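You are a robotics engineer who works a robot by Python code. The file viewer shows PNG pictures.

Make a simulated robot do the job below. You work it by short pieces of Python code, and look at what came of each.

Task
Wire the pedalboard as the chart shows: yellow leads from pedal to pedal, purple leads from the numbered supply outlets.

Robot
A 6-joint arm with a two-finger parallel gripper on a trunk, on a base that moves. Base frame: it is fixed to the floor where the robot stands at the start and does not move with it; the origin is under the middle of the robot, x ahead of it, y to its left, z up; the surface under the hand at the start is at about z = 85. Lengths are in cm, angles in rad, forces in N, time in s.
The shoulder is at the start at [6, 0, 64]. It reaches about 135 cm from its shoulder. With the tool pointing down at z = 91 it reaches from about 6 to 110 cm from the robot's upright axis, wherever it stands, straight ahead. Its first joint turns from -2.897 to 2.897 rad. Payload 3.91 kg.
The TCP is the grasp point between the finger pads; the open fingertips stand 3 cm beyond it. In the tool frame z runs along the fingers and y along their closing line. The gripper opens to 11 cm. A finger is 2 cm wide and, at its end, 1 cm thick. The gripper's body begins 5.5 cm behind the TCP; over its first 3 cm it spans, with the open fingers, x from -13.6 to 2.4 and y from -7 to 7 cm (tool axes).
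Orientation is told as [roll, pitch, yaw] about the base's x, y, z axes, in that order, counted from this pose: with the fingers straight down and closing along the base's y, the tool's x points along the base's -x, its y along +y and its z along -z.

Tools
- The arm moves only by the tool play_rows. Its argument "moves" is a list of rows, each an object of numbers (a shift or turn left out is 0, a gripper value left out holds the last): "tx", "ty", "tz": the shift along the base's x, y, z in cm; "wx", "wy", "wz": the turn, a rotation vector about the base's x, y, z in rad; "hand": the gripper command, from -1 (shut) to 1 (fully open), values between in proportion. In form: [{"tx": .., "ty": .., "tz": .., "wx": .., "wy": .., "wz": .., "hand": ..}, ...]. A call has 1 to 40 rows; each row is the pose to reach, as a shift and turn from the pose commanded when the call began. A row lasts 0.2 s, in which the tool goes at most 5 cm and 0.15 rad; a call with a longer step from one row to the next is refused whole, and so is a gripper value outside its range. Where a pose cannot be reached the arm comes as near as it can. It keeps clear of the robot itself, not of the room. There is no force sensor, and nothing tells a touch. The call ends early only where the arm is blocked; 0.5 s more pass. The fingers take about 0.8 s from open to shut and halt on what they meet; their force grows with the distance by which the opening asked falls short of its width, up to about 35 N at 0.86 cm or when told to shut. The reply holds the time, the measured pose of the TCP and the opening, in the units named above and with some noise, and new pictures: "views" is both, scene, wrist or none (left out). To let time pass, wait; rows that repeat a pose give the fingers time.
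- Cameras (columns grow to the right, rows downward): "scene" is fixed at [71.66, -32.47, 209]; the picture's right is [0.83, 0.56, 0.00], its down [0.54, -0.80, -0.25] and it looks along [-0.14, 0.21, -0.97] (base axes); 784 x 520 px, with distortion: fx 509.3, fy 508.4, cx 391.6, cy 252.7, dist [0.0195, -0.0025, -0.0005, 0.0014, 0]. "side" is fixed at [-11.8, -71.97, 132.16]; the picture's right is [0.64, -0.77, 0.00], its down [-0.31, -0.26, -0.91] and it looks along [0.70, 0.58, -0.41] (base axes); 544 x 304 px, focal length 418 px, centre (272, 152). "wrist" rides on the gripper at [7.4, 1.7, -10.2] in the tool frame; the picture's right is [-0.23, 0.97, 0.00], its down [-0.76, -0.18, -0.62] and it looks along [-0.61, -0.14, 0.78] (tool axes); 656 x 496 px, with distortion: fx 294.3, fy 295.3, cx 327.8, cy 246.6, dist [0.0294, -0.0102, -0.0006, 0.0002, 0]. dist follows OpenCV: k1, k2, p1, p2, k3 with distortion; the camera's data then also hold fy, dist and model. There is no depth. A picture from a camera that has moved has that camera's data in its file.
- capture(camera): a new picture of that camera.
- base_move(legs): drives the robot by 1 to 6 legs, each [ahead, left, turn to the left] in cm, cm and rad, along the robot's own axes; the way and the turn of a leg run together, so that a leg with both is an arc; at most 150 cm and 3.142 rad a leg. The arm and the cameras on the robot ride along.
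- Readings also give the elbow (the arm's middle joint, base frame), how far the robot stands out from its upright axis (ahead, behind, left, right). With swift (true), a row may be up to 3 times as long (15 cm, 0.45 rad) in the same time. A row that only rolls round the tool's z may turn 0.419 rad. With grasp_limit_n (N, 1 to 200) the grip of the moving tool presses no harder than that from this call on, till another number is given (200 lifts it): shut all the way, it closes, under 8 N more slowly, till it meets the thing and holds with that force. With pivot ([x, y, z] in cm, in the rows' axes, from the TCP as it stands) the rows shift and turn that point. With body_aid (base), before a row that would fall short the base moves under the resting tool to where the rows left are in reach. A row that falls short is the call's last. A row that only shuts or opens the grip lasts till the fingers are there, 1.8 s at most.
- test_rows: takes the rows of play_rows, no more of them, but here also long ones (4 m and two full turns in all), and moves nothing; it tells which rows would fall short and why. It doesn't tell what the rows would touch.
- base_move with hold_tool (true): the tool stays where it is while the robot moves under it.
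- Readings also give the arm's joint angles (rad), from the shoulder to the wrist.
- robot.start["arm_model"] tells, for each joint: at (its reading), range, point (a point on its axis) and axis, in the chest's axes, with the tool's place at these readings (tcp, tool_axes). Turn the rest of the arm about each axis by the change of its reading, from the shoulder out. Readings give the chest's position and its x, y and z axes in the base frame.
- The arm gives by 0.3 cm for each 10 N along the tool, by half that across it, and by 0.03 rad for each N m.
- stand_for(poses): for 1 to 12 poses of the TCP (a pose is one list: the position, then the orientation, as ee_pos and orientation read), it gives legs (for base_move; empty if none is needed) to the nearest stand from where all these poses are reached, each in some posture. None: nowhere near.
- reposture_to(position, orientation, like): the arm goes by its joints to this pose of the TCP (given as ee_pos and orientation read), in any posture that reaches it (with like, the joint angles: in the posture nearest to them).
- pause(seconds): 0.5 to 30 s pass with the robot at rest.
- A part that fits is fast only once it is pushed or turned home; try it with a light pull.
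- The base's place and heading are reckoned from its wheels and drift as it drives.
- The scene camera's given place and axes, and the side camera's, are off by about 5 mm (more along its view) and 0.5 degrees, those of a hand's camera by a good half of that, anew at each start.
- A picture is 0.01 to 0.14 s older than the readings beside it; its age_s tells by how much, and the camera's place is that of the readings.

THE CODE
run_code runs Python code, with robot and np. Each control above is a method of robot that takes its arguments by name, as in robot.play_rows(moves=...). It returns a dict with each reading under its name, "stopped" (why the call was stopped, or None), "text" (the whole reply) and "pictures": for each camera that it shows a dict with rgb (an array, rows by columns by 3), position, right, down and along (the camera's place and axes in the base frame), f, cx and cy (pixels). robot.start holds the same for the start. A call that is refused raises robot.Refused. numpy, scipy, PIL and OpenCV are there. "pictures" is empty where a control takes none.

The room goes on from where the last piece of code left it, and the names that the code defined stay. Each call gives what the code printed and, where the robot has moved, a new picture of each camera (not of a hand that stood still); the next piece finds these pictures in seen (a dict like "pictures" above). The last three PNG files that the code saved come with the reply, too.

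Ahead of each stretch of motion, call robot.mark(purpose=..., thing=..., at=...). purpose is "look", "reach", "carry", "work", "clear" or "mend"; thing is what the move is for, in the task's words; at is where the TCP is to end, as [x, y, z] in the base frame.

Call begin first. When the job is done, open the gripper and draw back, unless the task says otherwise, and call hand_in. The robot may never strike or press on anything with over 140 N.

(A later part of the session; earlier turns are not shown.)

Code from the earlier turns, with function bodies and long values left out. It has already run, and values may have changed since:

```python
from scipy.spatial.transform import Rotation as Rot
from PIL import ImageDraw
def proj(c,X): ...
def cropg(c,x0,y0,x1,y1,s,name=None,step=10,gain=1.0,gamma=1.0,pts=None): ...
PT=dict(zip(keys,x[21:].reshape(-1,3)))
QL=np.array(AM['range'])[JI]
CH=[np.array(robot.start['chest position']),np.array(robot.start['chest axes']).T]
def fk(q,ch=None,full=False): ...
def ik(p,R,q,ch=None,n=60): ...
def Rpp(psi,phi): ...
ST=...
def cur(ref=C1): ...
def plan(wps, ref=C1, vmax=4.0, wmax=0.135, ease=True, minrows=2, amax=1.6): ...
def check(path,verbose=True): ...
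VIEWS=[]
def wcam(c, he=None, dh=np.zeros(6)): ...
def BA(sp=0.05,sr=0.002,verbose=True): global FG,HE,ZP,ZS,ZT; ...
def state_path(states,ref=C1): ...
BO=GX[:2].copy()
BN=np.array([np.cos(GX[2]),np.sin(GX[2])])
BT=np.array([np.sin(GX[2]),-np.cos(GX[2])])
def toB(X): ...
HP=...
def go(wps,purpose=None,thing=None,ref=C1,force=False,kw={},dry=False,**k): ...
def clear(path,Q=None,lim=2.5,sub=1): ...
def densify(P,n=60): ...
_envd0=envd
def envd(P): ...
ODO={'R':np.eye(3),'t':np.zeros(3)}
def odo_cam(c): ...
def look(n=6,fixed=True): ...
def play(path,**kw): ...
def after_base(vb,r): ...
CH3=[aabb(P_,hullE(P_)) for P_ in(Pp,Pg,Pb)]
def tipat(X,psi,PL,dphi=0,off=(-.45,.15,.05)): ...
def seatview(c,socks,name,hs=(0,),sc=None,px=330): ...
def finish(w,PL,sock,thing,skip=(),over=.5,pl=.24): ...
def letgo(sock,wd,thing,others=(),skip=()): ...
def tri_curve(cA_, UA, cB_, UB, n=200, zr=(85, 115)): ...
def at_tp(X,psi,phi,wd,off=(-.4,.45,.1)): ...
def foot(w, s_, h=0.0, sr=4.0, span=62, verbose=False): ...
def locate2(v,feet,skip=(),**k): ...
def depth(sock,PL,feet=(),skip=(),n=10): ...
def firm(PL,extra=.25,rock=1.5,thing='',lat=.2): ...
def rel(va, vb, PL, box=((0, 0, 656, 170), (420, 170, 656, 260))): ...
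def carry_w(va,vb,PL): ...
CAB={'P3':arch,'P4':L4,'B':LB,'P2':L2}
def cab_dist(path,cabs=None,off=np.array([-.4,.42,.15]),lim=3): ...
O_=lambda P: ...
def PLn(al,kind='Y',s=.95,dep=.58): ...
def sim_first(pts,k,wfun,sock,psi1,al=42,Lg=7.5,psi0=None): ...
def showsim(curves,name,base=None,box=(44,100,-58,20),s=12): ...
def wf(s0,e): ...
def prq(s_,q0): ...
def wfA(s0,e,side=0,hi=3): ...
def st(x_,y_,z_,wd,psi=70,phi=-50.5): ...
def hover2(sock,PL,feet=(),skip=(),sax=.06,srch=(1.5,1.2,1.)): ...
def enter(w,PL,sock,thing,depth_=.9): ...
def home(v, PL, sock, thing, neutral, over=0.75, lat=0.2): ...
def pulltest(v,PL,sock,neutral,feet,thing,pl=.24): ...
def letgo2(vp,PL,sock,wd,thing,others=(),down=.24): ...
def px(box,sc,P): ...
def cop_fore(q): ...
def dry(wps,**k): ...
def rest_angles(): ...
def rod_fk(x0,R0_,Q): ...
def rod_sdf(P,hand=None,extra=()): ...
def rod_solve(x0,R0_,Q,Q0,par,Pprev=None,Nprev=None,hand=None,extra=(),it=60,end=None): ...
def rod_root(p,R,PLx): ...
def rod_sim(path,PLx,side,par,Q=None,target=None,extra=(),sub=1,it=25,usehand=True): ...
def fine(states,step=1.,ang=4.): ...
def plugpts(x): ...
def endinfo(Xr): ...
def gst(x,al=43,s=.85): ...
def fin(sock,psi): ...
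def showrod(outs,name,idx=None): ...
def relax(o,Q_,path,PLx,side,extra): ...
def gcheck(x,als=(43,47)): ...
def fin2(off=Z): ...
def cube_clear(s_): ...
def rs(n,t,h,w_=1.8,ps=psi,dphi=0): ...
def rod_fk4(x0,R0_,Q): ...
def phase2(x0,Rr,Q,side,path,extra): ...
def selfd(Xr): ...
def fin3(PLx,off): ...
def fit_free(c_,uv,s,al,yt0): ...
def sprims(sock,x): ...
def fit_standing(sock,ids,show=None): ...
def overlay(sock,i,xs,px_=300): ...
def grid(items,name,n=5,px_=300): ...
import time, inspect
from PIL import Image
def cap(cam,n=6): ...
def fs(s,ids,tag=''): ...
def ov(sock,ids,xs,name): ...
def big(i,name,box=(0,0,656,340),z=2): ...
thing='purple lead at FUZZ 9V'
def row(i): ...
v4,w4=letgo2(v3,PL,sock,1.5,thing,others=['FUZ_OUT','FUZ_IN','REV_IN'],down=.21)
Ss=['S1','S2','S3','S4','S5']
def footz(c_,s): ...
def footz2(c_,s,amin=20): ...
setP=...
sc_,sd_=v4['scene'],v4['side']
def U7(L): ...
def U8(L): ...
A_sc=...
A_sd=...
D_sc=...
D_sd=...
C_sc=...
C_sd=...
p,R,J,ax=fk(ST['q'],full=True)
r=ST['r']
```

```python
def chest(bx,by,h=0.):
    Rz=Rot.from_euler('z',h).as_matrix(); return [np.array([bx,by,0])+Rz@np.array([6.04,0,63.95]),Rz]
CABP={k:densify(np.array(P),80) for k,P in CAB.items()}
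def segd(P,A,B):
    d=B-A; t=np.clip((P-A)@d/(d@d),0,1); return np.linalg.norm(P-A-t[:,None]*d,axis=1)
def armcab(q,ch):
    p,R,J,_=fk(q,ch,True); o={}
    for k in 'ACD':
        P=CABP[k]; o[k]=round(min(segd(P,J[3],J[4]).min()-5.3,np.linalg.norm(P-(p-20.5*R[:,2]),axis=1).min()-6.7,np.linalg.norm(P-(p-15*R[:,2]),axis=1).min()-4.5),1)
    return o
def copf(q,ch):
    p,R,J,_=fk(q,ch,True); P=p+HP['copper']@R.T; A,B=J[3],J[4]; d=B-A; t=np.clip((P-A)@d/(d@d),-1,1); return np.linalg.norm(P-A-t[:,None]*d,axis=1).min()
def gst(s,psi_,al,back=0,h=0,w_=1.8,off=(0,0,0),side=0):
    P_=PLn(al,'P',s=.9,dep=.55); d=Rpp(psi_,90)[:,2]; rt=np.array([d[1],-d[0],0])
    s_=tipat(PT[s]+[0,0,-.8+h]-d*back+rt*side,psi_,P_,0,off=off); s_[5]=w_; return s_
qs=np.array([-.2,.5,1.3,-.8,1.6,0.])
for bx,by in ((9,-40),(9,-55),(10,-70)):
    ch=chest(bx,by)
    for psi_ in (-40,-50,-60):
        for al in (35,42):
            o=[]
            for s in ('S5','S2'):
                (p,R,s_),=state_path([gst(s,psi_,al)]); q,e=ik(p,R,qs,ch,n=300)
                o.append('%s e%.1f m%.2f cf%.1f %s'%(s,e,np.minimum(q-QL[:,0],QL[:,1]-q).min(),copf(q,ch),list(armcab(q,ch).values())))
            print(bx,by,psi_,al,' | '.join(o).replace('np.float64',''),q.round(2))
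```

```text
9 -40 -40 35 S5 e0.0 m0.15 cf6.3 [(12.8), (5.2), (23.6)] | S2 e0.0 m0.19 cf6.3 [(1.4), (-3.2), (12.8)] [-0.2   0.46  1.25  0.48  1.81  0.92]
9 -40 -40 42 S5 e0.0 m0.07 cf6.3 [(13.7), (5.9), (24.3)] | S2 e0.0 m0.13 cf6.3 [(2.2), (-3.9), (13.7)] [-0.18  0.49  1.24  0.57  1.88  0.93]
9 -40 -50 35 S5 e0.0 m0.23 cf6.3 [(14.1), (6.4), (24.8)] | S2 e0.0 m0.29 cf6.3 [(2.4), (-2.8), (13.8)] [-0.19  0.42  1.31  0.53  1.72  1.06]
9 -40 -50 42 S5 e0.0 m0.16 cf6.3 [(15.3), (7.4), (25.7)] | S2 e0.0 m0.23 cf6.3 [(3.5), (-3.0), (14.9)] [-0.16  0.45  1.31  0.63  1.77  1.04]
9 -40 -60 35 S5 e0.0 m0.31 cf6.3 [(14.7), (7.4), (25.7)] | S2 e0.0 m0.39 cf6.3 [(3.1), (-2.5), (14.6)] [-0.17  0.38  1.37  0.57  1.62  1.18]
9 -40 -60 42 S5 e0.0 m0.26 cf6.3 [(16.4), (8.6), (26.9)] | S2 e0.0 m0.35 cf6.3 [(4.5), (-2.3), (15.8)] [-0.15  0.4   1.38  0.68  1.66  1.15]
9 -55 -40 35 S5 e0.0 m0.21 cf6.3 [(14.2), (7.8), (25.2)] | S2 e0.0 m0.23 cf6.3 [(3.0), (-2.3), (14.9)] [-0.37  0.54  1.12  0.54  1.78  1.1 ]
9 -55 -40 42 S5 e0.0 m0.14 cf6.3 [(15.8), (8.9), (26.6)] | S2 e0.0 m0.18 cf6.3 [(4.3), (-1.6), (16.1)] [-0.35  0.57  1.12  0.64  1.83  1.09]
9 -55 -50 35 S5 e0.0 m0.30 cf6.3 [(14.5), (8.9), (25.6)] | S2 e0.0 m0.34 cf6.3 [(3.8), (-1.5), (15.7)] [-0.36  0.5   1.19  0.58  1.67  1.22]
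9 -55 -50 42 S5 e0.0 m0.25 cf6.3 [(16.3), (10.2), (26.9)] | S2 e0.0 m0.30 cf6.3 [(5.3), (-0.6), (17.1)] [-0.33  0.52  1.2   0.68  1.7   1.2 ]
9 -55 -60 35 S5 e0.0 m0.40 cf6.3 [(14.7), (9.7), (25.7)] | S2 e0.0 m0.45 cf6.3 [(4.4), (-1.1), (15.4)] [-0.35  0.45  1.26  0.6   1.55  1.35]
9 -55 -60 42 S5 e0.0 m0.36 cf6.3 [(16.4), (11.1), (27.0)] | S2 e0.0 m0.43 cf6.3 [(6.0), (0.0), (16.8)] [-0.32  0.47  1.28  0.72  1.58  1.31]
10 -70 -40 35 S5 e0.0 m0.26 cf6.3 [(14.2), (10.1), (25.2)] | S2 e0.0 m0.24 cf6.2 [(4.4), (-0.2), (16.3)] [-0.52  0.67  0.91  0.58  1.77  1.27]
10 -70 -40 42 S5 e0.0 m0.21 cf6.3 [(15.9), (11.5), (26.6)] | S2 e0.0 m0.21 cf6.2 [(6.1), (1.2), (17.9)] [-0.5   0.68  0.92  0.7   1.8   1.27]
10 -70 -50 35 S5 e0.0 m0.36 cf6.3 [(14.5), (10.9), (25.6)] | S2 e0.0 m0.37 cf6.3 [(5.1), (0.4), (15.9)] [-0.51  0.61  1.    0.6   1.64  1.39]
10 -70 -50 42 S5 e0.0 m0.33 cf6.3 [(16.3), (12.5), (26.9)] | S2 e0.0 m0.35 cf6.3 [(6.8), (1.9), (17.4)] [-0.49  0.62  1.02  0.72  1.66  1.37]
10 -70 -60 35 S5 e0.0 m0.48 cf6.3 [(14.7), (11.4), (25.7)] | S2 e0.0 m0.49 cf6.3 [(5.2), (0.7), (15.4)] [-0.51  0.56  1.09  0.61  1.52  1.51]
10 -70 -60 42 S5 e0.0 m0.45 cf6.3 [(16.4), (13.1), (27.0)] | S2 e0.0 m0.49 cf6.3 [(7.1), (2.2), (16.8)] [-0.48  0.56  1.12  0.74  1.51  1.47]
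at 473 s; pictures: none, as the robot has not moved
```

```python
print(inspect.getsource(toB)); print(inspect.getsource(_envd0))
im=Image.fromarray((np.clip(sc_['rgb']/255,0,1)**.6*255).astype(np.uint8)).resize((1568,1040),Image.LANCZOS); dr=ImageDraw.Draw(im)
th=np.linspace(0,2*np.pi,80)
for (bx,by),col in (((8.3,4.5),(0,255,0)),((8,-32),(0,255,255)),((8,-68),(255,0,255))):
    for z in (0,40):
        for q in proj(sc_,np.c_[bx+30.5*np.cos(th),by+30.5*np.sin(th),0*th+z])*2+1: dr.ellipse([q[0]-1.5,q[1]-1.5,q[0]+1.5,q[1]+1.5],fill=col)
im.save('f0.png')
print({k:np.round(v_,1) for k,v_ in envd(np.array([[8.,-98,50],[100,-40,100],[8,-68,120]])).items()})
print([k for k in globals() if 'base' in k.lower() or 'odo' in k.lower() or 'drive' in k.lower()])
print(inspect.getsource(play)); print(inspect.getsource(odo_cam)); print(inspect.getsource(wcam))
```

```text
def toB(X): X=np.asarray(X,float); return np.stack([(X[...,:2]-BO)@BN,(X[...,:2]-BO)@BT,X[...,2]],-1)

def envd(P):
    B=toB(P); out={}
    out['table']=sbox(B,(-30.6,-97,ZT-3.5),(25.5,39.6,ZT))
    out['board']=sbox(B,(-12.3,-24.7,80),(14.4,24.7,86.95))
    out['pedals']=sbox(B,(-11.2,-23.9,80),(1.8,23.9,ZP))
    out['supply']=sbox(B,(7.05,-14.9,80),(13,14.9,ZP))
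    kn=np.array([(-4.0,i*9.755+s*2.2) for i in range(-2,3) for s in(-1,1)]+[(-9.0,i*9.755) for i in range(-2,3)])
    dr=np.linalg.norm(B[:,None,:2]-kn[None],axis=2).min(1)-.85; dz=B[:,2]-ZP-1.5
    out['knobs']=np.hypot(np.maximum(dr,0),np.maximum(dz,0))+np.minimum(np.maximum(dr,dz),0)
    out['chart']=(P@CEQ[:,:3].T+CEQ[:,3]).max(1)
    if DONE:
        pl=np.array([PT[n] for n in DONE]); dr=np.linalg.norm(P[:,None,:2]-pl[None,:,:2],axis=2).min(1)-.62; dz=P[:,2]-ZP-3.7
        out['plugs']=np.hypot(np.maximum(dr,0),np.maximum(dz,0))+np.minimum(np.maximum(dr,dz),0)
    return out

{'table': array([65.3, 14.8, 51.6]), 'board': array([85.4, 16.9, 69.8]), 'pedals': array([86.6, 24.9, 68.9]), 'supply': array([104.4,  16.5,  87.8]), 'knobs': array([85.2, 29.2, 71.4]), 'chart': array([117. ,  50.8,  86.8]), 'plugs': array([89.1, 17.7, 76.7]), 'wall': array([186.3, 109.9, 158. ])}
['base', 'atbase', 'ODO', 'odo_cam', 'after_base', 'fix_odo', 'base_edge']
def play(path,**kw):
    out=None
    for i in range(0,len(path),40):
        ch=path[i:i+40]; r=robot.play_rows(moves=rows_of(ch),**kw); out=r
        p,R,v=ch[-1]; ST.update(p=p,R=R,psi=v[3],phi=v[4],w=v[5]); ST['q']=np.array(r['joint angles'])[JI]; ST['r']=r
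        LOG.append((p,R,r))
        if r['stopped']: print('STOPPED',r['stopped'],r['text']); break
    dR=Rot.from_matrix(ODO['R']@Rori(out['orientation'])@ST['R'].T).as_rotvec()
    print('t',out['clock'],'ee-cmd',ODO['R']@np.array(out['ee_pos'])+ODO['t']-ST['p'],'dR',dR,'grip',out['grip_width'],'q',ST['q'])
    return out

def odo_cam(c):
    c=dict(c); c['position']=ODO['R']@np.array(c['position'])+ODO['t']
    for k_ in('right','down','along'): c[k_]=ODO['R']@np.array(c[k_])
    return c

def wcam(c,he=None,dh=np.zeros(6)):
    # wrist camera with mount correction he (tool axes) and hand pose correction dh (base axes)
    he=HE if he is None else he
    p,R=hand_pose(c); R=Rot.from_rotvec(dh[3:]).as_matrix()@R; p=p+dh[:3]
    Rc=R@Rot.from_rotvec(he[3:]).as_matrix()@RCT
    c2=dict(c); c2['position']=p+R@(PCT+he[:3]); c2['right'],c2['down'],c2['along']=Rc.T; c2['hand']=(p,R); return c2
at 473 s; pictures: f0.png
```

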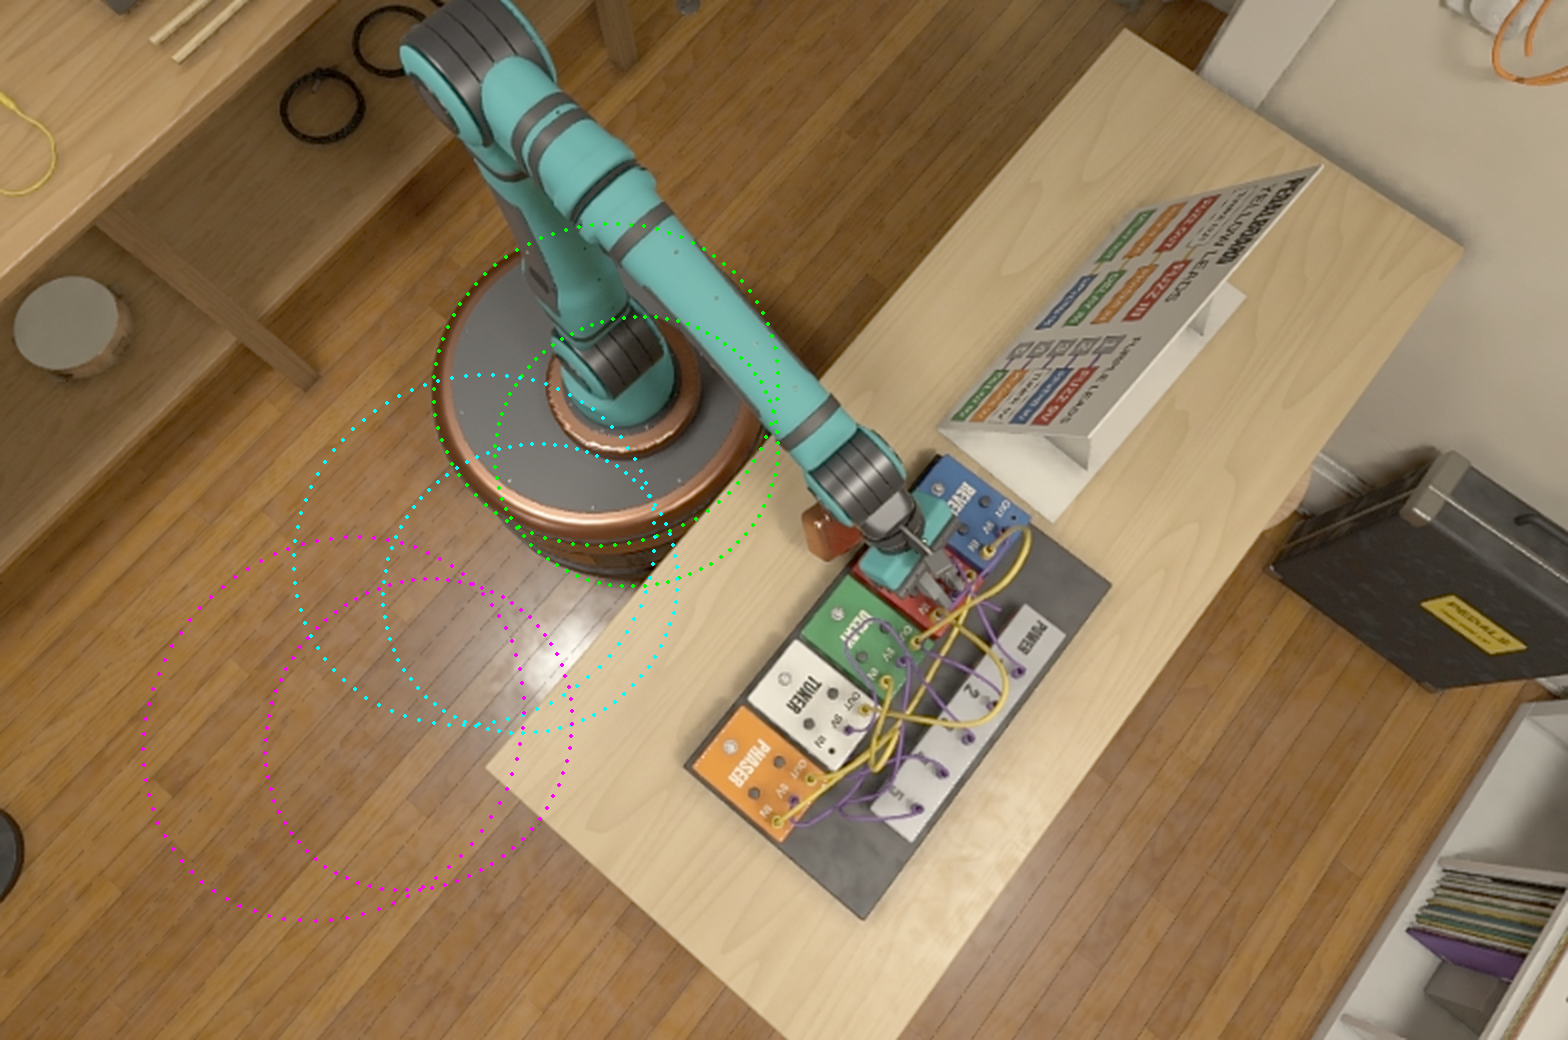

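```python
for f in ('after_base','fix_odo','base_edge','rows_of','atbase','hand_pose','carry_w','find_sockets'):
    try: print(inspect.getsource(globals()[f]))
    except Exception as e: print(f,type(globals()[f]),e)
print(cur(),BO)
```

```text
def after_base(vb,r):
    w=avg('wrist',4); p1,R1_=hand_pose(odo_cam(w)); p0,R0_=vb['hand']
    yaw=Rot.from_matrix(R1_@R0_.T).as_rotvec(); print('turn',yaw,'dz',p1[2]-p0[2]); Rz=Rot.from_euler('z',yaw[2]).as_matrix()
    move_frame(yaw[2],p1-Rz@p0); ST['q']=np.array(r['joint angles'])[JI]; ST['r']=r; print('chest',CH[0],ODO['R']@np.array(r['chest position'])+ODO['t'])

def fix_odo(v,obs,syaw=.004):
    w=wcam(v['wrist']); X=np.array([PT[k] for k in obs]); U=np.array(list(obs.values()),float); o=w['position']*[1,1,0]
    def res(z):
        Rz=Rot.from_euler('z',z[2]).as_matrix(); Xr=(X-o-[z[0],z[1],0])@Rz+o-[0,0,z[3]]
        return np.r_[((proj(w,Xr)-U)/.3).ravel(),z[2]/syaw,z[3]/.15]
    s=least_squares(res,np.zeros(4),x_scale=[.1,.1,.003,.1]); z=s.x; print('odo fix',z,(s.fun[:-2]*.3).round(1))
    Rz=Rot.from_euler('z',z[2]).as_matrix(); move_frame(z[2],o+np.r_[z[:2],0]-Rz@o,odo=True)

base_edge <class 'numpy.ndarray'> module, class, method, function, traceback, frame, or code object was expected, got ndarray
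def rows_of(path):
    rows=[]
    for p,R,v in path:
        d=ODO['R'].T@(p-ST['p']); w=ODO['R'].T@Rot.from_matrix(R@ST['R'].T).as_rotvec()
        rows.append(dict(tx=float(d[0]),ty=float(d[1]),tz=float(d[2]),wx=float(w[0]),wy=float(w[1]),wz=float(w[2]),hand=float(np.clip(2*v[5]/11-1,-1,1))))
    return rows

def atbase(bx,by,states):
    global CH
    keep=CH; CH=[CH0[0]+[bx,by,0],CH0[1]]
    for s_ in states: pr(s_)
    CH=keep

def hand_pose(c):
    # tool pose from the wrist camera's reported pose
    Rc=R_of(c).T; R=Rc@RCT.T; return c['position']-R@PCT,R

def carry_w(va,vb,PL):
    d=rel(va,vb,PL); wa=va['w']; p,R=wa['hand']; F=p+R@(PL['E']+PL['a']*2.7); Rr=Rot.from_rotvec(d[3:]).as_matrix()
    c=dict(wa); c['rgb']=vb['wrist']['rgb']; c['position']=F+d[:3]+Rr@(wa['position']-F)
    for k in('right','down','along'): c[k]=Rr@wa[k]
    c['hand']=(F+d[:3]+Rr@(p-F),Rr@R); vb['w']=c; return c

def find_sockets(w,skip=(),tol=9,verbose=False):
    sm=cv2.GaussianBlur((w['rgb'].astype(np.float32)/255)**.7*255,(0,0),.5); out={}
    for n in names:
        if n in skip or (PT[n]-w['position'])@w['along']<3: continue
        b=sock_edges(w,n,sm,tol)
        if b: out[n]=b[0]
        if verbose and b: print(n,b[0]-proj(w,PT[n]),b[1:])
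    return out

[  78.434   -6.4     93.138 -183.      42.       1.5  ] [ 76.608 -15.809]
at 473 s; pictures: none, as the robot has not moved
```

```python
c=cur(); Rt=ST['R']; zt=Rt[:,2]; yt=Rt[:,1]
Wo=[np.r_[c[:3]-zt*.5+yt*.11,c[3:]],np.r_[c[:3]-zt*3.6+yt*.15,c[3:]],np.array([71.,-6.4,101.2,-181,42,1.5]),np.array([63.5,-8,106,-163,41,2.2])]
path=dry(Wo,wmax=.14,amax=1.2)
for p,R,s in path: print(np.round(s,1), cab_dist([(p,R,s)],lim=1.0))
# the later reach, from the new stand
keep=(CH,dict(ST))
Qw,_,_=check(path,False)
CH=[CH[0]+[-.4,-72.5,0],CH[1]]; p,R,s=path[-1]; ST.update(p=p+[-.4,-72.5,0],R=R,psi=s[3],phi=s[4],w=s[5],q=Qw[-1])
try:
    PS=-49
    Wr=[np.array([80,-59,105,-108,41,2.2]),np.array([90.3,-39.5,101,-60,42,2.2]),gst('S5',PS,42,back=3.2,h=2.2,w_=2.2),gst('S5',PS,42,w_=2.2),gst('S5',PS,42,back=3.5,h=2.5,w_=2.2),gst('S4',PS,42,back=4.5,h=3.2,w_=2.2),gst('S2',PS,42,back=4.2,h=2.8,w_=2.2),gst('S2',PS,42,w_=2.2)]
    pth=plan(Wr,wmax=.14); Q,m,bad=check(pth); print(clear(pth,Q))
    for (p,R,s),q in zip(pth,Q): print(np.round(s,1),np.round(q,2),'cf %.1f'%cop_fore(q),min(armcab(q,CH).values()),cab_dist([(p,R,s)],lim=2.0,off=0))
finally:
    CH=keep[0]; ST.clear(); ST.update(keep[1])
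print(cur(),CH[0])
```

```text
rows 8 ikerr 0.01 margin [2.411 1.104 0.519 2.311 0.975 0.138] qend [ 0.451 -0.362  1.98   0.551  1.032  2.22 ]
{'copper-pedals': (2.5, 0), 'finger-pedals': (1.0, 0), 'finger-knobs': (1.2, 0), 'finger-plugs': (-0.2, 0)}
cop-fore 6.3 {'P3-fing': (2.8, 1), 'P4-fing': (-0.7, 0), 'B-fing': (0.7, 0), 'P5-body': (2.3, 0), 'A-fing': (1.6, 0)}
[  77.7   -6.5   94.  -183.    42.     1.5] {'P4-fing': (-0.7, 0), 'B-fing': (0.7, 0)}
[  76.1   -6.4   95.7 -183.    42.     1.5] {'P4-fing': (-0.6, 0)}
[  73.9   -6.4   98.3 -182.6   42.     1.5] {'P4-fing': (0.5, 0)}
[  71.2   -6.4  101.  -181.1   42.     1.5] {}
[  68.2   -6.7  103.3 -176.7   41.8    1.6] {}
[  65.7   -7.3  104.9 -169.9   41.4    1.9] {}
[  64.2   -7.8  105.7 -165.3   41.1    2.1] {}
[  63.5   -8.   106.  -163.    41.     2.2] {}
rows 25 ikerr 0.00 margin [2.393 1.123 0.599 2.14  0.19  0.816] qend [-0.469  0.661  0.953  0.713  1.707  1.353]
{'finger-supply': (0.5, 24), 'finger-plugs': (-0.1, 24), 'upper-table': (1.2, 22)}
[  64.2  -79.3  106.  -159.9   41.     2.2] [ 0.43 -0.34  1.97  0.57  1.04  2.19] cf 6.3 55.9 {}
[  66.4  -76.9  106.  -153.7   41.     2.2] [ 0.38 -0.3   1.94  0.6   1.07  2.12] cf 6.3 53.9 {}
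[  69.   -73.9  105.9 -145.9   41.     2.2] [ 0.33 -0.25  1.9   0.63  1.1   2.04] cf 6.3 51.4 {}
[  71.5  -70.9  105.8 -138.1   41.     2.2] [ 0.28 -0.2   1.85  0.66  1.15  1.95] cf 6.3 48.9 {}
[  73.8  -67.8  105.6 -130.3   41.     2.2] [ 0.23 -0.14  1.8   0.68  1.19  1.88] cf 6.3 46.3 {}
[  76.1  -64.8  105.4 -122.5   41.     2.2] [ 0.18 -0.08  1.75  0.7   1.24  1.8 ] cf 6.3 43.8 {}
[  78.3  -61.7  105.2 -114.7   41.     2.2] [ 0.13 -0.01  1.69  0.71  1.3   1.73] cf 6.3 41.3 {}
[  80.3  -58.6  105.  -106.9   41.     2.2] [0.09 0.05 1.62 0.72 1.36 1.66] cf 6.3 38.8 {}
[ 82.3 -55.6 104.7 -99.1  41.1   2.2] [0.04 0.12 1.55 0.72 1.43 1.59] cf 6.3 36.1 {}
[ 84.3 -52.8 104.3 -91.4  41.2   2.2] [0.   0.19 1.47 0.72 1.5  1.52] cf 6.3 33.7 {}
[ 86.3 -50.  103.7 -83.6  41.5   2.2] [-0.04  0.26  1.38  0.72  1.57  1.46] cf 6.3 31.5 {}
[ 88.  -47.  103.1 -75.8  41.7   2.2] [-0.08  0.34  1.29  0.72  1.65  1.4 ] cf 6.3 29.4 {}
[ 89.5 -43.8 102.3 -68.2  41.9   2.2] [-0.12  0.41  1.2   0.71  1.72  1.34] cf 6.2 27.2 {}
[ 90.3 -40.4 101.3 -61.4  42.    2.2] [-0.16  0.47  1.12  0.7   1.78  1.3 ] cf 6.2 24.8 {}
[ 90.1 -36.9  99.9 -55.9  42.    2.2] [-0.21  0.51  1.09  0.69  1.81  1.26] cf 6.2 21.5 {}
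[ 89.5 -33.6  98.  -51.4  42.    2.2] [-0.25  0.54  1.08  0.68  1.82  1.22] cf 6.2 18.1 {}
[ 88.6 -30.6  95.9 -49.   42.    2.2] [-0.29  0.55  1.1   0.67  1.79  1.19] cf 6.3 15.0 {}
[ 86.6 -28.1  93.7 -49.   42.    2.2] [-0.33  0.52  1.18  0.68  1.73  1.19] cf 6.3 12.3 {'P2-fing': (1.4, 0)}
[ 88.1 -30.1  95.4 -49.   42.    2.2] [-0.3   0.54  1.12  0.67  1.78  1.19] cf 6.3 14.4 {}
[ 89.5 -27.8  96.6 -49.   42.    2.2] [-0.32  0.58  1.03  0.69  1.81  1.24] cf 6.2 13.0 {'P2-fing': (1.6, 0)}
[ 89.9 -23.9  96.6 -49.   42.    2.2] [-0.36  0.62  0.96  0.7   1.8   1.29] cf 6.2 10.1 {}
[ 90.1 -20.   96.5 -49.   42.    2.2] [-0.4   0.66  0.9   0.71  1.8   1.33] cf 6.1 7.2 {}
[ 90.1 -16.2  96.1 -49.   42.    2.2] [-0.43  0.7   0.84  0.72  1.79  1.38] cf 6.1 4.3 {'P5-fing': (1.2, 0)}
[ 88.5 -14.3  94.4 -49.   42.    2.2] [-0.46  0.68  0.91  0.71  1.74  1.36] cf 6.2 2.2 {'P3-fing': (0.7, 0), 'P5-fing': (1.1, 0)}
[ 87.5 -13.6  93.4 -49.   42.    2.2] [-0.47  0.66  0.95  0.71  1.71  1.35] cf 6.3 1.4 {'P3-fing': (0.4, 0), 'P5-fing': (0.8, 0)}
[  78.434   -6.4     93.138 -183.      42.       1.5  ] [13.902  4.076 63.91 ]
at 473 s; pictures: none, as the robot has not moved
```

```python
def upper(q,ch):
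    J=fk(q,ch,True)[2]; return envd(np.linspace(J[1],J[2],40))['table'].min()-8
for bx,by in ((8,-50),(8,-58),(8,-64),(8,-68),(4,-60),(4,-68),(0,-60),(12,-72),(16,-80),(22,-86),(28,-90),(36,-92)):
    ch=chest(bx,by); o=[]
    for psi_,al in ((-49,42),(-55,44)):
        for st_ in (gst('S2',psi_,al),gst('S2',psi_,al,back=3.5,h=2.5)):
            (p,R,s_),=state_path([st_]); q,e=ik(p,R,np.array([-.47,.66,.95,.7,1.7,1.35]),ch,n=300)
            o.append('e%.0f m%.2f up%.1f C%.1f'%(e,np.minimum(q-QL[:,0],QL[:,1]-q).min(),upper(q,ch),armcab(q,ch)['C']))
    print(bx,by,'base-table %.1f'%(envd(np.array([[bx,by,84.]]))['table'][0]-30.5),' | '.join(o))
```

```text
8 -50 base-table 4.6 e0 m0.26 up5.7 C-1.7 | e0 m0.19 up4.5 C1.1 | e0 m0.32 up6.4 C-0.9 | e0 m0.26 up5.5 C2.1
8 -58 base-table 4.9 e0 m0.29 up4.1 C-0.3 | e0 m0.22 up2.9 C2.5 | e0 m0.36 up4.9 C0.5 | e0 m0.29 up4.1 C3.5
8 -64 base-table 6.2 e0 m0.30 up2.9 C0.7 | e0 m0.23 up1.8 C3.5 | e0 m0.38 up4.0 C1.4 | e0 m0.31 up3.3 C4.4
8 -68 base-table 7.6 e0 m0.31 up2.6 C1.3 | e0 m0.24 up1.7 C4.2 | e0 m0.39 up3.9 C2.1 | e0 m0.32 up3.4 C5.0
4 -60 base-table 9.2 e0 m0.24 up3.9 C-0.4 | e0 m0.16 up2.3 C2.3 | e0 m0.32 up4.9 C0.4 | e0 m0.25 up3.8 C3.3
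4 -68 base-table 11.3 e0 m0.24 up1.7 C1.0 | e0 m0.16 up0.0 C3.7 | e0 m0.33 up3.3 C1.8 | e0 m0.26 up2.4 C4.6
0 -60 base-table 13.1 e0 m0.18 up3.0 C-0.6 | e0 m0.09 up0.5 C2.0 | e0 m0.26 up4.5 C0.2 | e0 m0.18 up2.8 C3.0
12 -72 base-table 5.9 e0 m0.37 up3.5 C2.4 | e0 m0.30 up3.2 C5.3 | e0 m0.45 up4.7 C3.0 | e0 m0.38 up4.7 C6.1
16 -80 base-table 7.8 e0 m0.42 up6.9 C4.0 | e0 m0.35 up7.2 C7.0 | e0 m0.51 up8.1 C4.5 | e0 m0.45 up8.6 C7.6
22 -86 base-table 8.7 e0 m0.49 up11.0 C5.4 | e0 m0.43 up11.5 C8.5 | e0 m0.58 up12.2 C5.9 | e0 m0.52 up12.9 C9.0
28 -90 base-table 9.5 e0 m0.56 up14.1 C6.6 | e0 m0.50 up14.8 C9.7 | e0 m0.65 up15.3 C6.9 | e0 m0.60 up16.2 C10.1
36 -92 base-table 9.2 e0 m0.65 up16.9 C7.8 | e0 m0.59 up17.7 C11.0 | e0 m0.74 up18.0 C8.0 | e0 m0.69 up19.0 C11.1
at 473 s; pictures: none, as the robot has not moved
```

```python
out=go(Wo,'clear',thing,wmax=.14,amax=1.2)
vb=look(10)
wb,f=locate2(vb,['REV_IN','FUZ_IN','DEL_OUT','DEL_IN','REV_9V','FUZ_OUT','S1','S3','S4'],sp=.3,sr=.006)
for s in ['REV_9V','REV_IN','FUZ_OUT','FUZ_9V','FUZ_IN','DEL_OUT','DEL_9V','DEL_IN']+Ss:
    r_=footz2(wb,s); print(s,None if r_ is None else r_.round(2))
seatview(wb,['REV_9V','REV_IN','FUZ_OUT','FUZ_9V','FUZ_IN','DEL_OUT','DEL_9V','DEL_IN'],'f1.png')
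cropg(vb['wrist'],100,0,656,330,2,'f0.png',gamma=.7,step=50)
```

```text
rows 8 ikerr 0.01 margin [2.411 1.104 0.519 2.311 0.975 0.138] qend [ 0.451 -0.362  1.98   0.551  1.032  2.22 ]
{'copper-pedals': (2.5, 0), 'finger-pedals': (1.0, 0), 'finger-knobs': (1.2, 0), 'finger-plugs': (-0.2, 0)}
t 476.5 ee-cmd [-0.418  0.164  0.122] dR [0.004 0.001 0.001] grip 2.17 q [ 0.454 -0.372  1.983  0.553  1.04   2.22 ]
view 223 camTCP-cmd [-0.318  0.191  0.238] dR [0.005 0.002 0.002]
REV_IN offset [-0.03 -0.54] n 45 inl 41
FUZ_IN offset [ 0.06 -0.03] n 41 inl 35
DEL_OUT offset [-0.07 -0.03] n 39 inl 34
DEL_IN offset [-0.13 -0.25] n 42 inl 36
REV_9V offset [ 0.06 -1.19] n 37 inl 33
FUZ_OUT offset [ 0.75 -0.56] n 30 inl 25
dh [-0.018  0.004 -0.017  0.     0.     0.003] {'TUN_IN': [-0.1, 0.1], 'REV_IN': [0.1, -0.0], 'FUZ_IN': [-0.0, -0.3], 'DEL_OUT': [0.1, -0.3], 'DEL_IN': [0.1, 0.1], 'REV_9V': [0.0, 0.6], 'FUZ_OUT': [-0.7, 0.1]}
REV_9V [ 0.06 -0.03]
REV_IN [0.   0.01]
FUZ_OUT [-0.03 -0.07]
FUZ_9V [-0.02  0.01]
FUZ_IN [-0.05 -0.  ]
DEL_OUT [-0.04 -0.  ]
DEL_9V [-0.03  0.01]
DEL_IN [0.   0.01]
S1 None
S2 None
S3 None
S4 None
S5 None
at 477 s; pictures: scene, wrist, side, f1.png, f0.png
```

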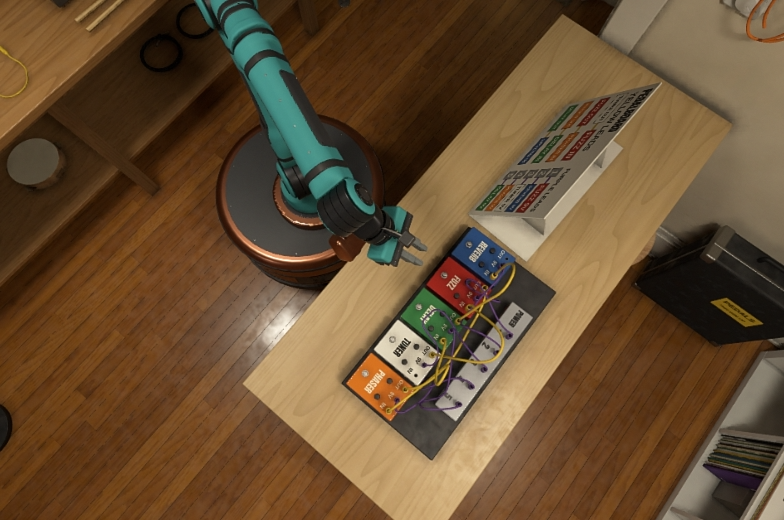

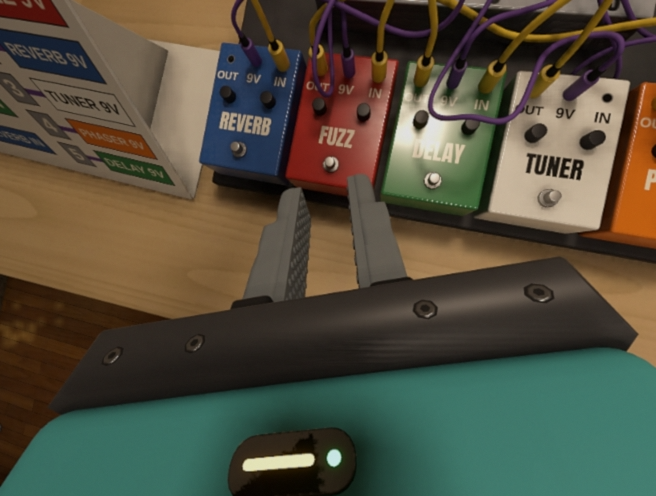

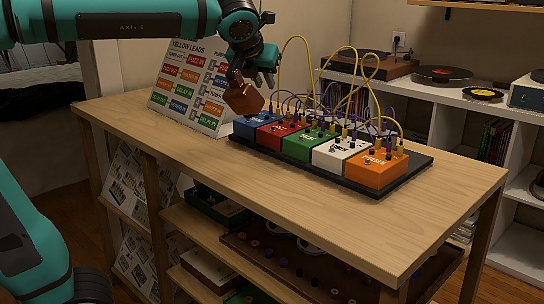

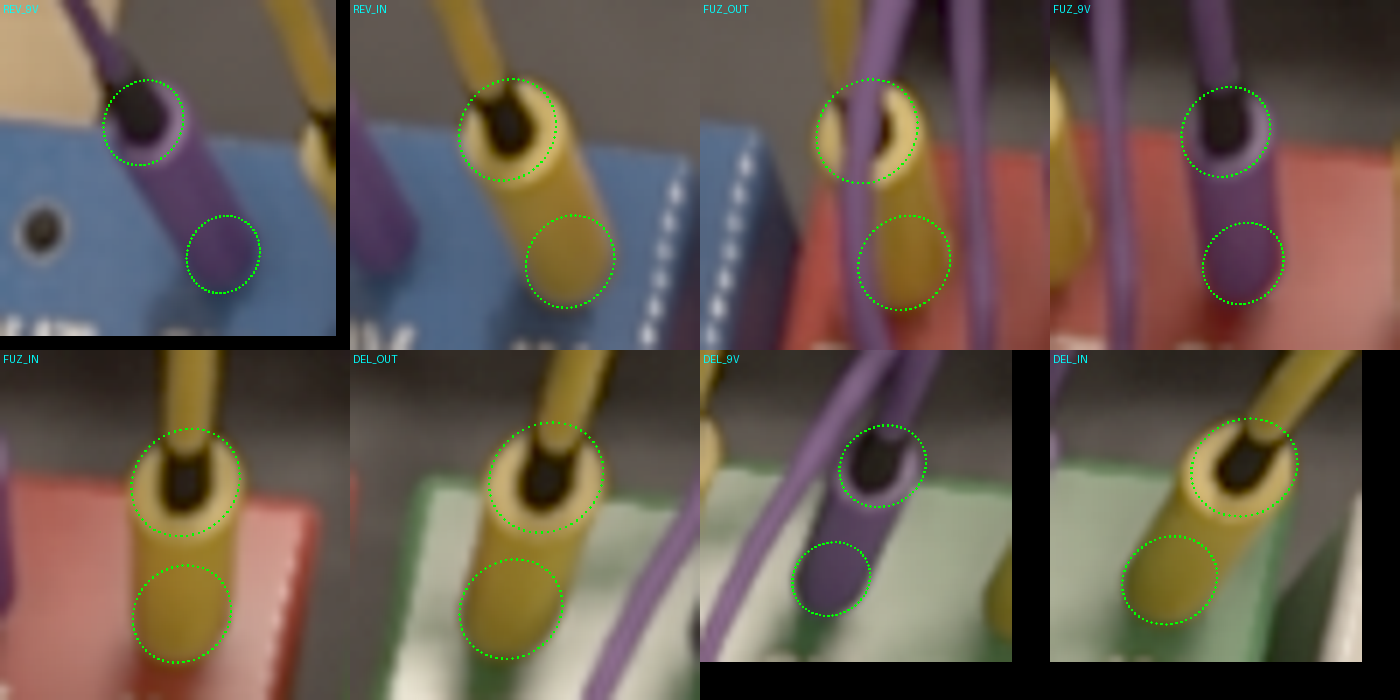

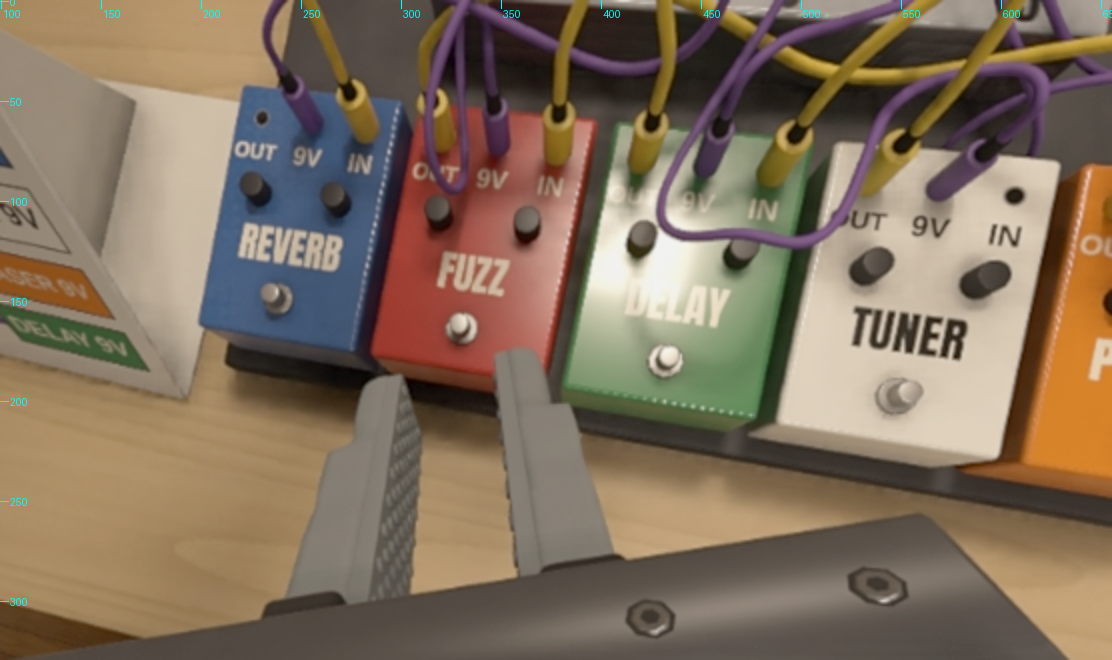

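```python
for s in ('REV_9V','PHA_9V','PHA_IN','FUZ_OUT','DEL_9V','FUZ_9V','TUN_9V'):
    L=[]
    for i,v in enumerate(VIEWS):
        if not isinstance(v.get('w'),dict) or i<=setP[s] or s in v.get('f',{}): continue
        r_=footz2(v['w'],s)
        if r_ is not None and abs(r_[1])<.05: L.append('%d:%.2f'%(i,r_[0]))
    print(s,' '.join(L))
ids=[i for i in (77,79,158,176,209,216,223)]
I=Image.new('RGB',(330*len(ids),660))
for j,i in enumerate(ids):
    try:
        for k,im in enumerate(overlay('REV_9V',i,[[0,0,0,0,0],[.12,0,0,0,0]])):
            ImageDraw.Draw(im).text((3,3),'%d m%d'%(i,k),fill=(0,255,255)); I.paste(im,(330*j,330*k))
    except Exception as e: print(i,e)
I.crop((0,0,1320,660)).save('f0.png'); I.crop((1320,0,2310,660)).save('f1.png')
```

```text
REV_9V 76:0.03 77:0.02 78:-0.01 79:-0.03 135:-0.04
PHA_9V 64:-0.05 75:0.04 92:-0.08 93:-0.13 95:-0.07 96:-0.06 97:-0.09 98:-0.11 99:-0.07 103:-0.07 104:-0.06 105:-0.06 106:-0.06 107:-0.07 111:-0.05 112:-0.06 113:-0.07 114:-0.07 115:-0.06 116:-0.05 117:-0.05 118:-0.05 172:-0.01 209:0.06 210:0.04
PHA_IN 92:-0.12 93:-0.16 95:-0.11 96:-0.10 97:-0.12 99:-0.09 100:-0.14 101:-0.14 103:-0.11 104:-0.11 105:-0.12 106:-0.11 107:-0.11 111:-0.10 112:-0.11 113:-0.11 114:-0.11 115:-0.11 116:-0.11 117:-0.10 118:-0.11 167:-0.08 168:-0.05 169:-0.06 203:-0.03 209:-0.01
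FUZ_OUT 36:-0.10 37:-0.11 38:-0.09 39:-0.09 43:-0.04 76:-0.12 122:-0.13 135:-0.15 141:-0.02 160:-0.12 161:-0.14 176:-0.14 177:-0.06 178:-0.14 180:-0.07 189:-0.06 190:0.02 209:0.03 210:0.03
DEL_9V 75:0.01 76:-0.03 77:-0.05 78:-0.05 79:-0.05 92:-0.04 93:-0.05 95:-0.04 96:-0.07 97:-0.05 98:-0.06 99:-0.04 100:-0.06 101:-0.06 103:-0.05 104:-0.08 105:-0.06 106:-0.07 107:-0.06 111:-0.04 112:-0.06 113:-0.06 114:-0.05 115:-0.06 116:-0.07 117:-0.06 118:-0.07 122:-0.11 123:-0.10 124:-0.09 125:-0.09 126:-0.08 127:-0.07 128:-0.07 136:0.06 137:-0.05 142:-0.09 143:-0.09 145:-0.09 146:-0.09 147:-0.08 157:-0.06 158:-0.02 159:-0.04 160:-0.04 161:-0.04 162:-0.04 172:-0.03 190:-0.04 203:-0.03 216:-0.00 218:0.00 219:0.01 220:-0.02 221:0.00 222:0.01 223:-0.03
FUZ_9V 92:-0.06 96:-0.07 97:-0.04 99:-0.07 104:-0.08 105:-0.06 106:-0.04 107:-0.05 112:-0.07 113:-0.04 135:-0.06 139:0.09 140:0.09 141:0.13 178:0.17 180:0.15 181:0.16 185:0.09 186:0.05 187:0.12 188:0.11 189:0.12 191:0.02 192:-0.03 194:-0.02 195:0.04 209:0.23 223:-0.02
TUN_9V 122:-0.08 157:-0.05 158:-0.05 159:-0.04 177:-0.01 178:-0.02 179:0.04 180:0.04 181:0.04 195:-0.01 203:-0.04 214:-0.05 223:-0.01
at 477 s; pictures: f0.png, f1.png
```

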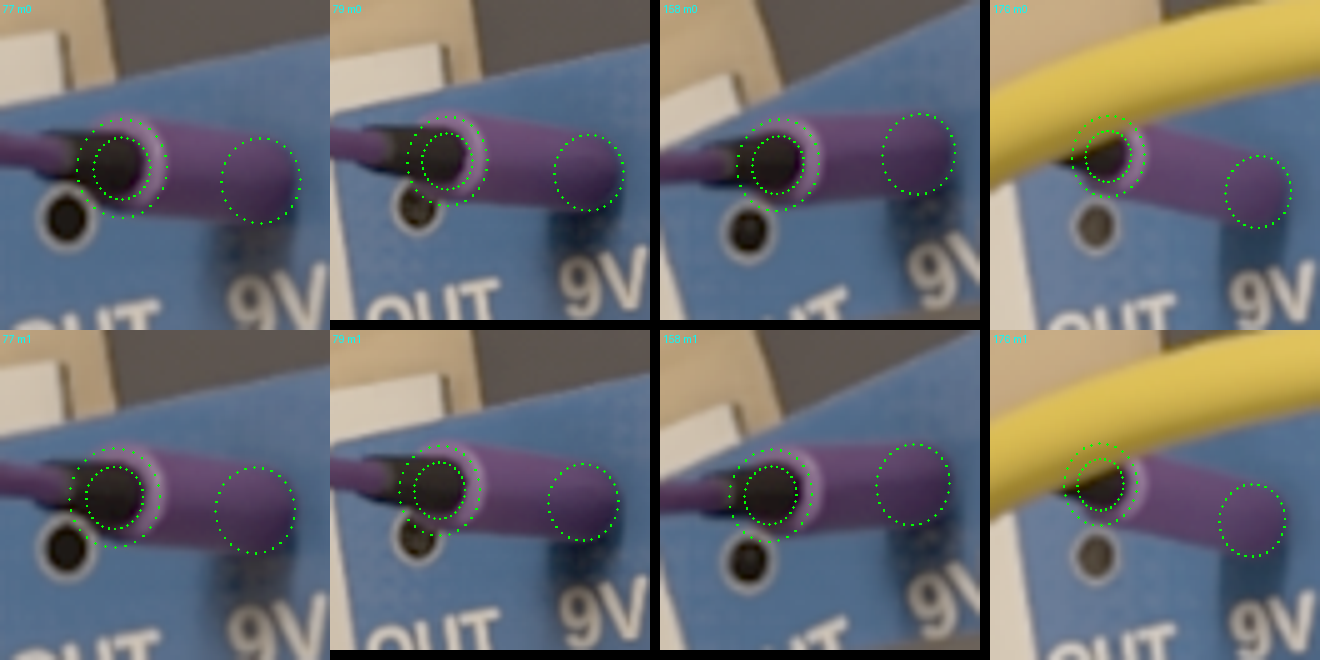

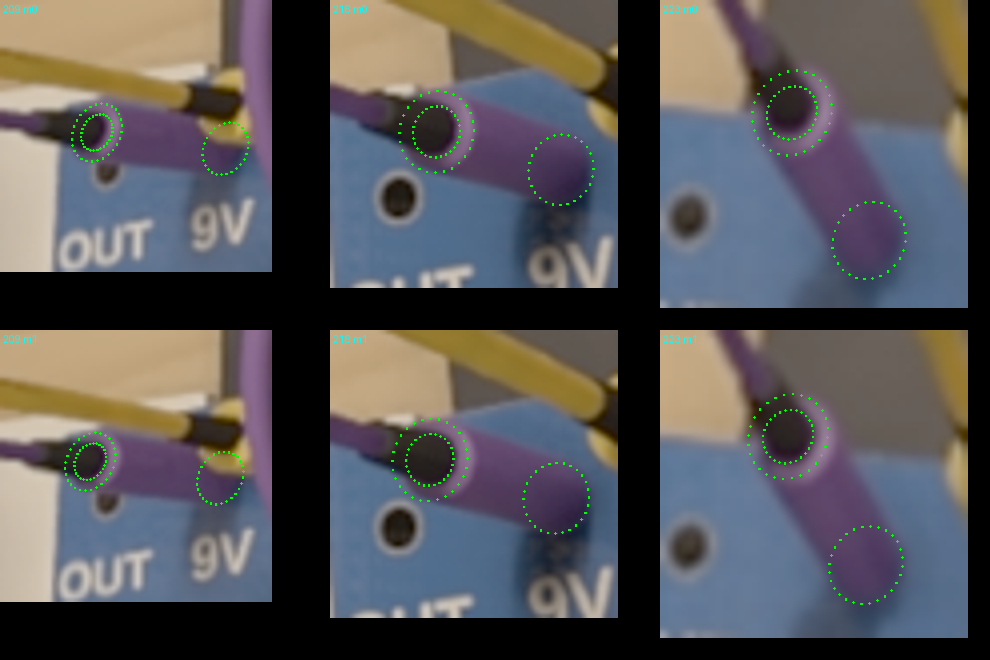

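```python
thing='purple lead at outlet 5'
robot.mark(purpose='mend',thing=thing,at=[float(t) for t in ST['p']+[0,-68.5,0]])
r=robot.base_move(legs=[[0.4,-68.5,0]]); print(r['stopped'],r['robot x, y, heading'],r['clock'])
after_base(vb,r); print(cur(),CH[0])
v=look(6)
im=Image.fromarray((np.clip(v['scene']['rgb']/255,0,1)**.7*255).astype(np.uint8)).resize((1568,1040),Image.LANCZOS); dr=ImageDraw.Draw(im)
p,R=v['hand']
for X in (p+R@[0,1.6,3],p+R@[0,-1.6,3]):
    q=proj(v['scene'],X)*2+.5; dr.ellipse([q[0]-2,q[1]-2,q[0]+2,q[1]+2],fill=(0,255,0))
im.crop((100,480,900,1040)).resize((1600,1120)).save('f0.png')
```

```text
None [8.47, -64.01, -0.002] 480.4
turn [ 0.    -0.001  0.004] dz -0.1588328820301257
chest [ 13.85  -63.795  63.91 ] [ 13.784 -63.707  63.95 ]
[  63.491  -75.693  106.    -162.794   41.       2.2  ] [ 13.85  -63.795  63.91 ]
view 224 camTCP-cmd [-0.319  0.19   0.08 ] dR [0.006 0.001 0.002]
at 480 s; pictures: scene, wrist, side, f0.png
```

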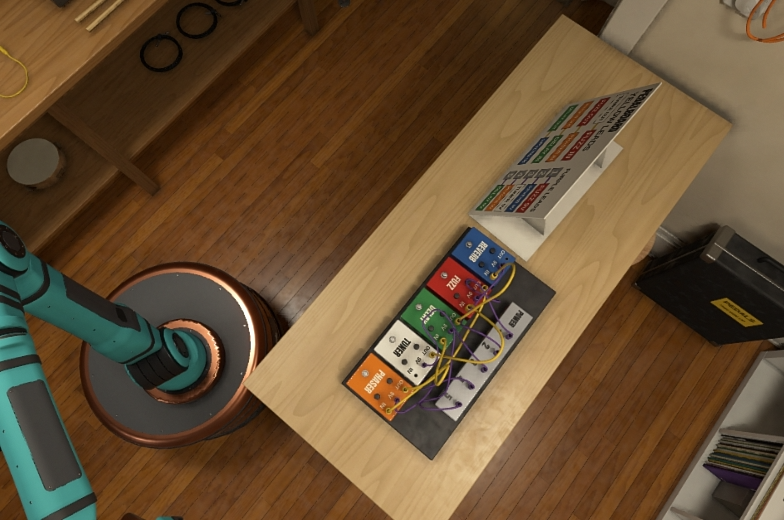

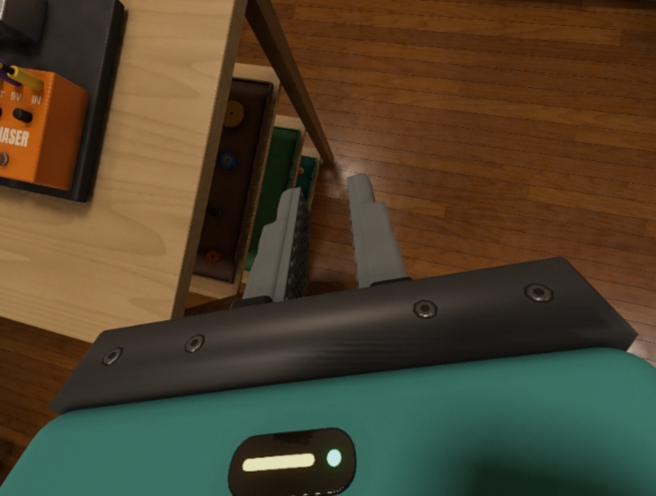

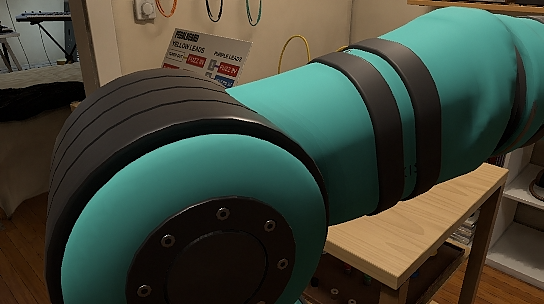

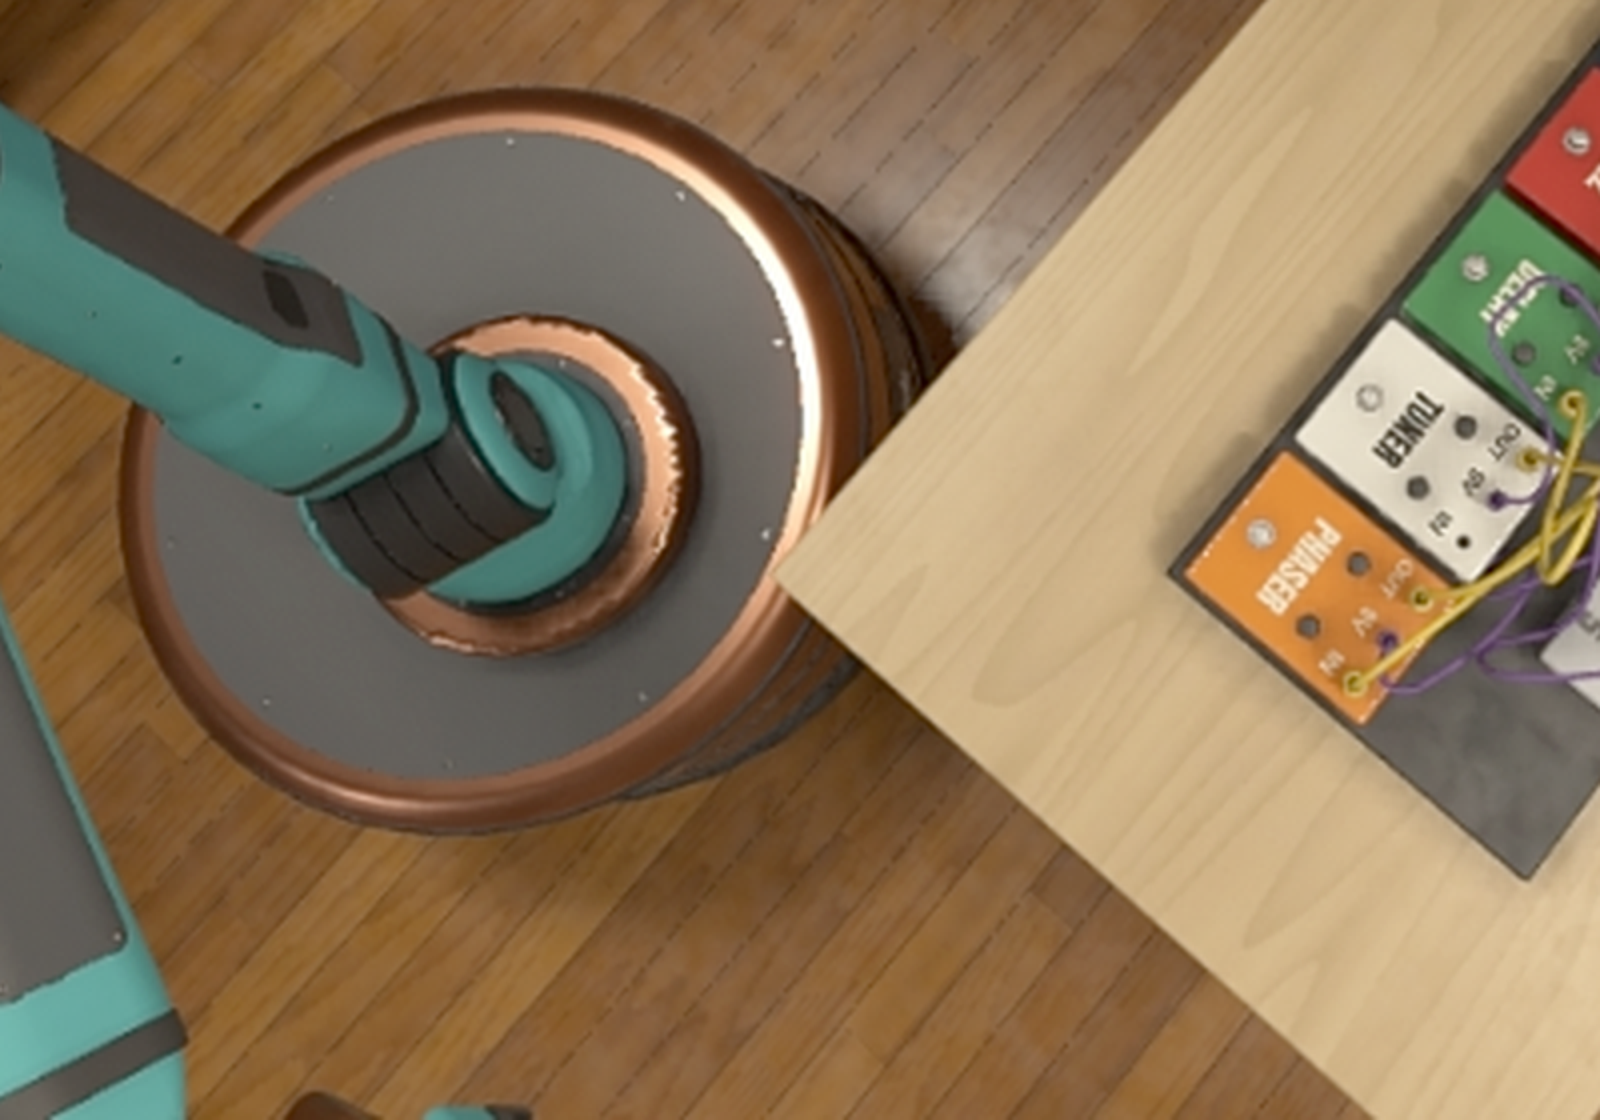

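```python
w=wcam(v['wrist']); o=PT['PHA_9V']
X=np.array([PT['PHA_IN'],PT['PHA_IN']+[0,0,2.7],o+np.r_[-4*BN+2.2*BT,0],o+np.r_[-4*BN+2.2*BT,1.5],o+np.r_[-9*BN,0],np.r_[BO-12.3*BN+24.7*BT,86.95],np.r_[BO-11.2*BN+23.9*BT,ZP],np.r_[BO+1.8*BN+23.9*BT,ZP]])
cropg(w,0,0,160,230,6,'f0.png',gamma=.7,step=10,pts=proj(w,X))
print('cm per px %.3f'%(np.linalg.norm(X[0]-w['position'])/294))
PS=-52; AL=43
Wr=[np.array([79.5,-57,105,-108,41,2.0]),np.array([89.8,-39.5,101.3,-62,43,1.9]),gst('S5',PS,AL,back=3.6,h=3.2,w_=1.9,off=(-.4,.3,.2))]
path=dry(Wr,wmax=.14,amax=1.3)
```

```text
cm per px 0.175
rows 18 ikerr 0.01 margin [2.426 1.119 0.596 2.137 0.2   0.814] qend [-0.227  0.508  1.157  0.685  1.792  1.178]
{}
cop-fore 6.2 {}
at 480 s; pictures: f0.png
```

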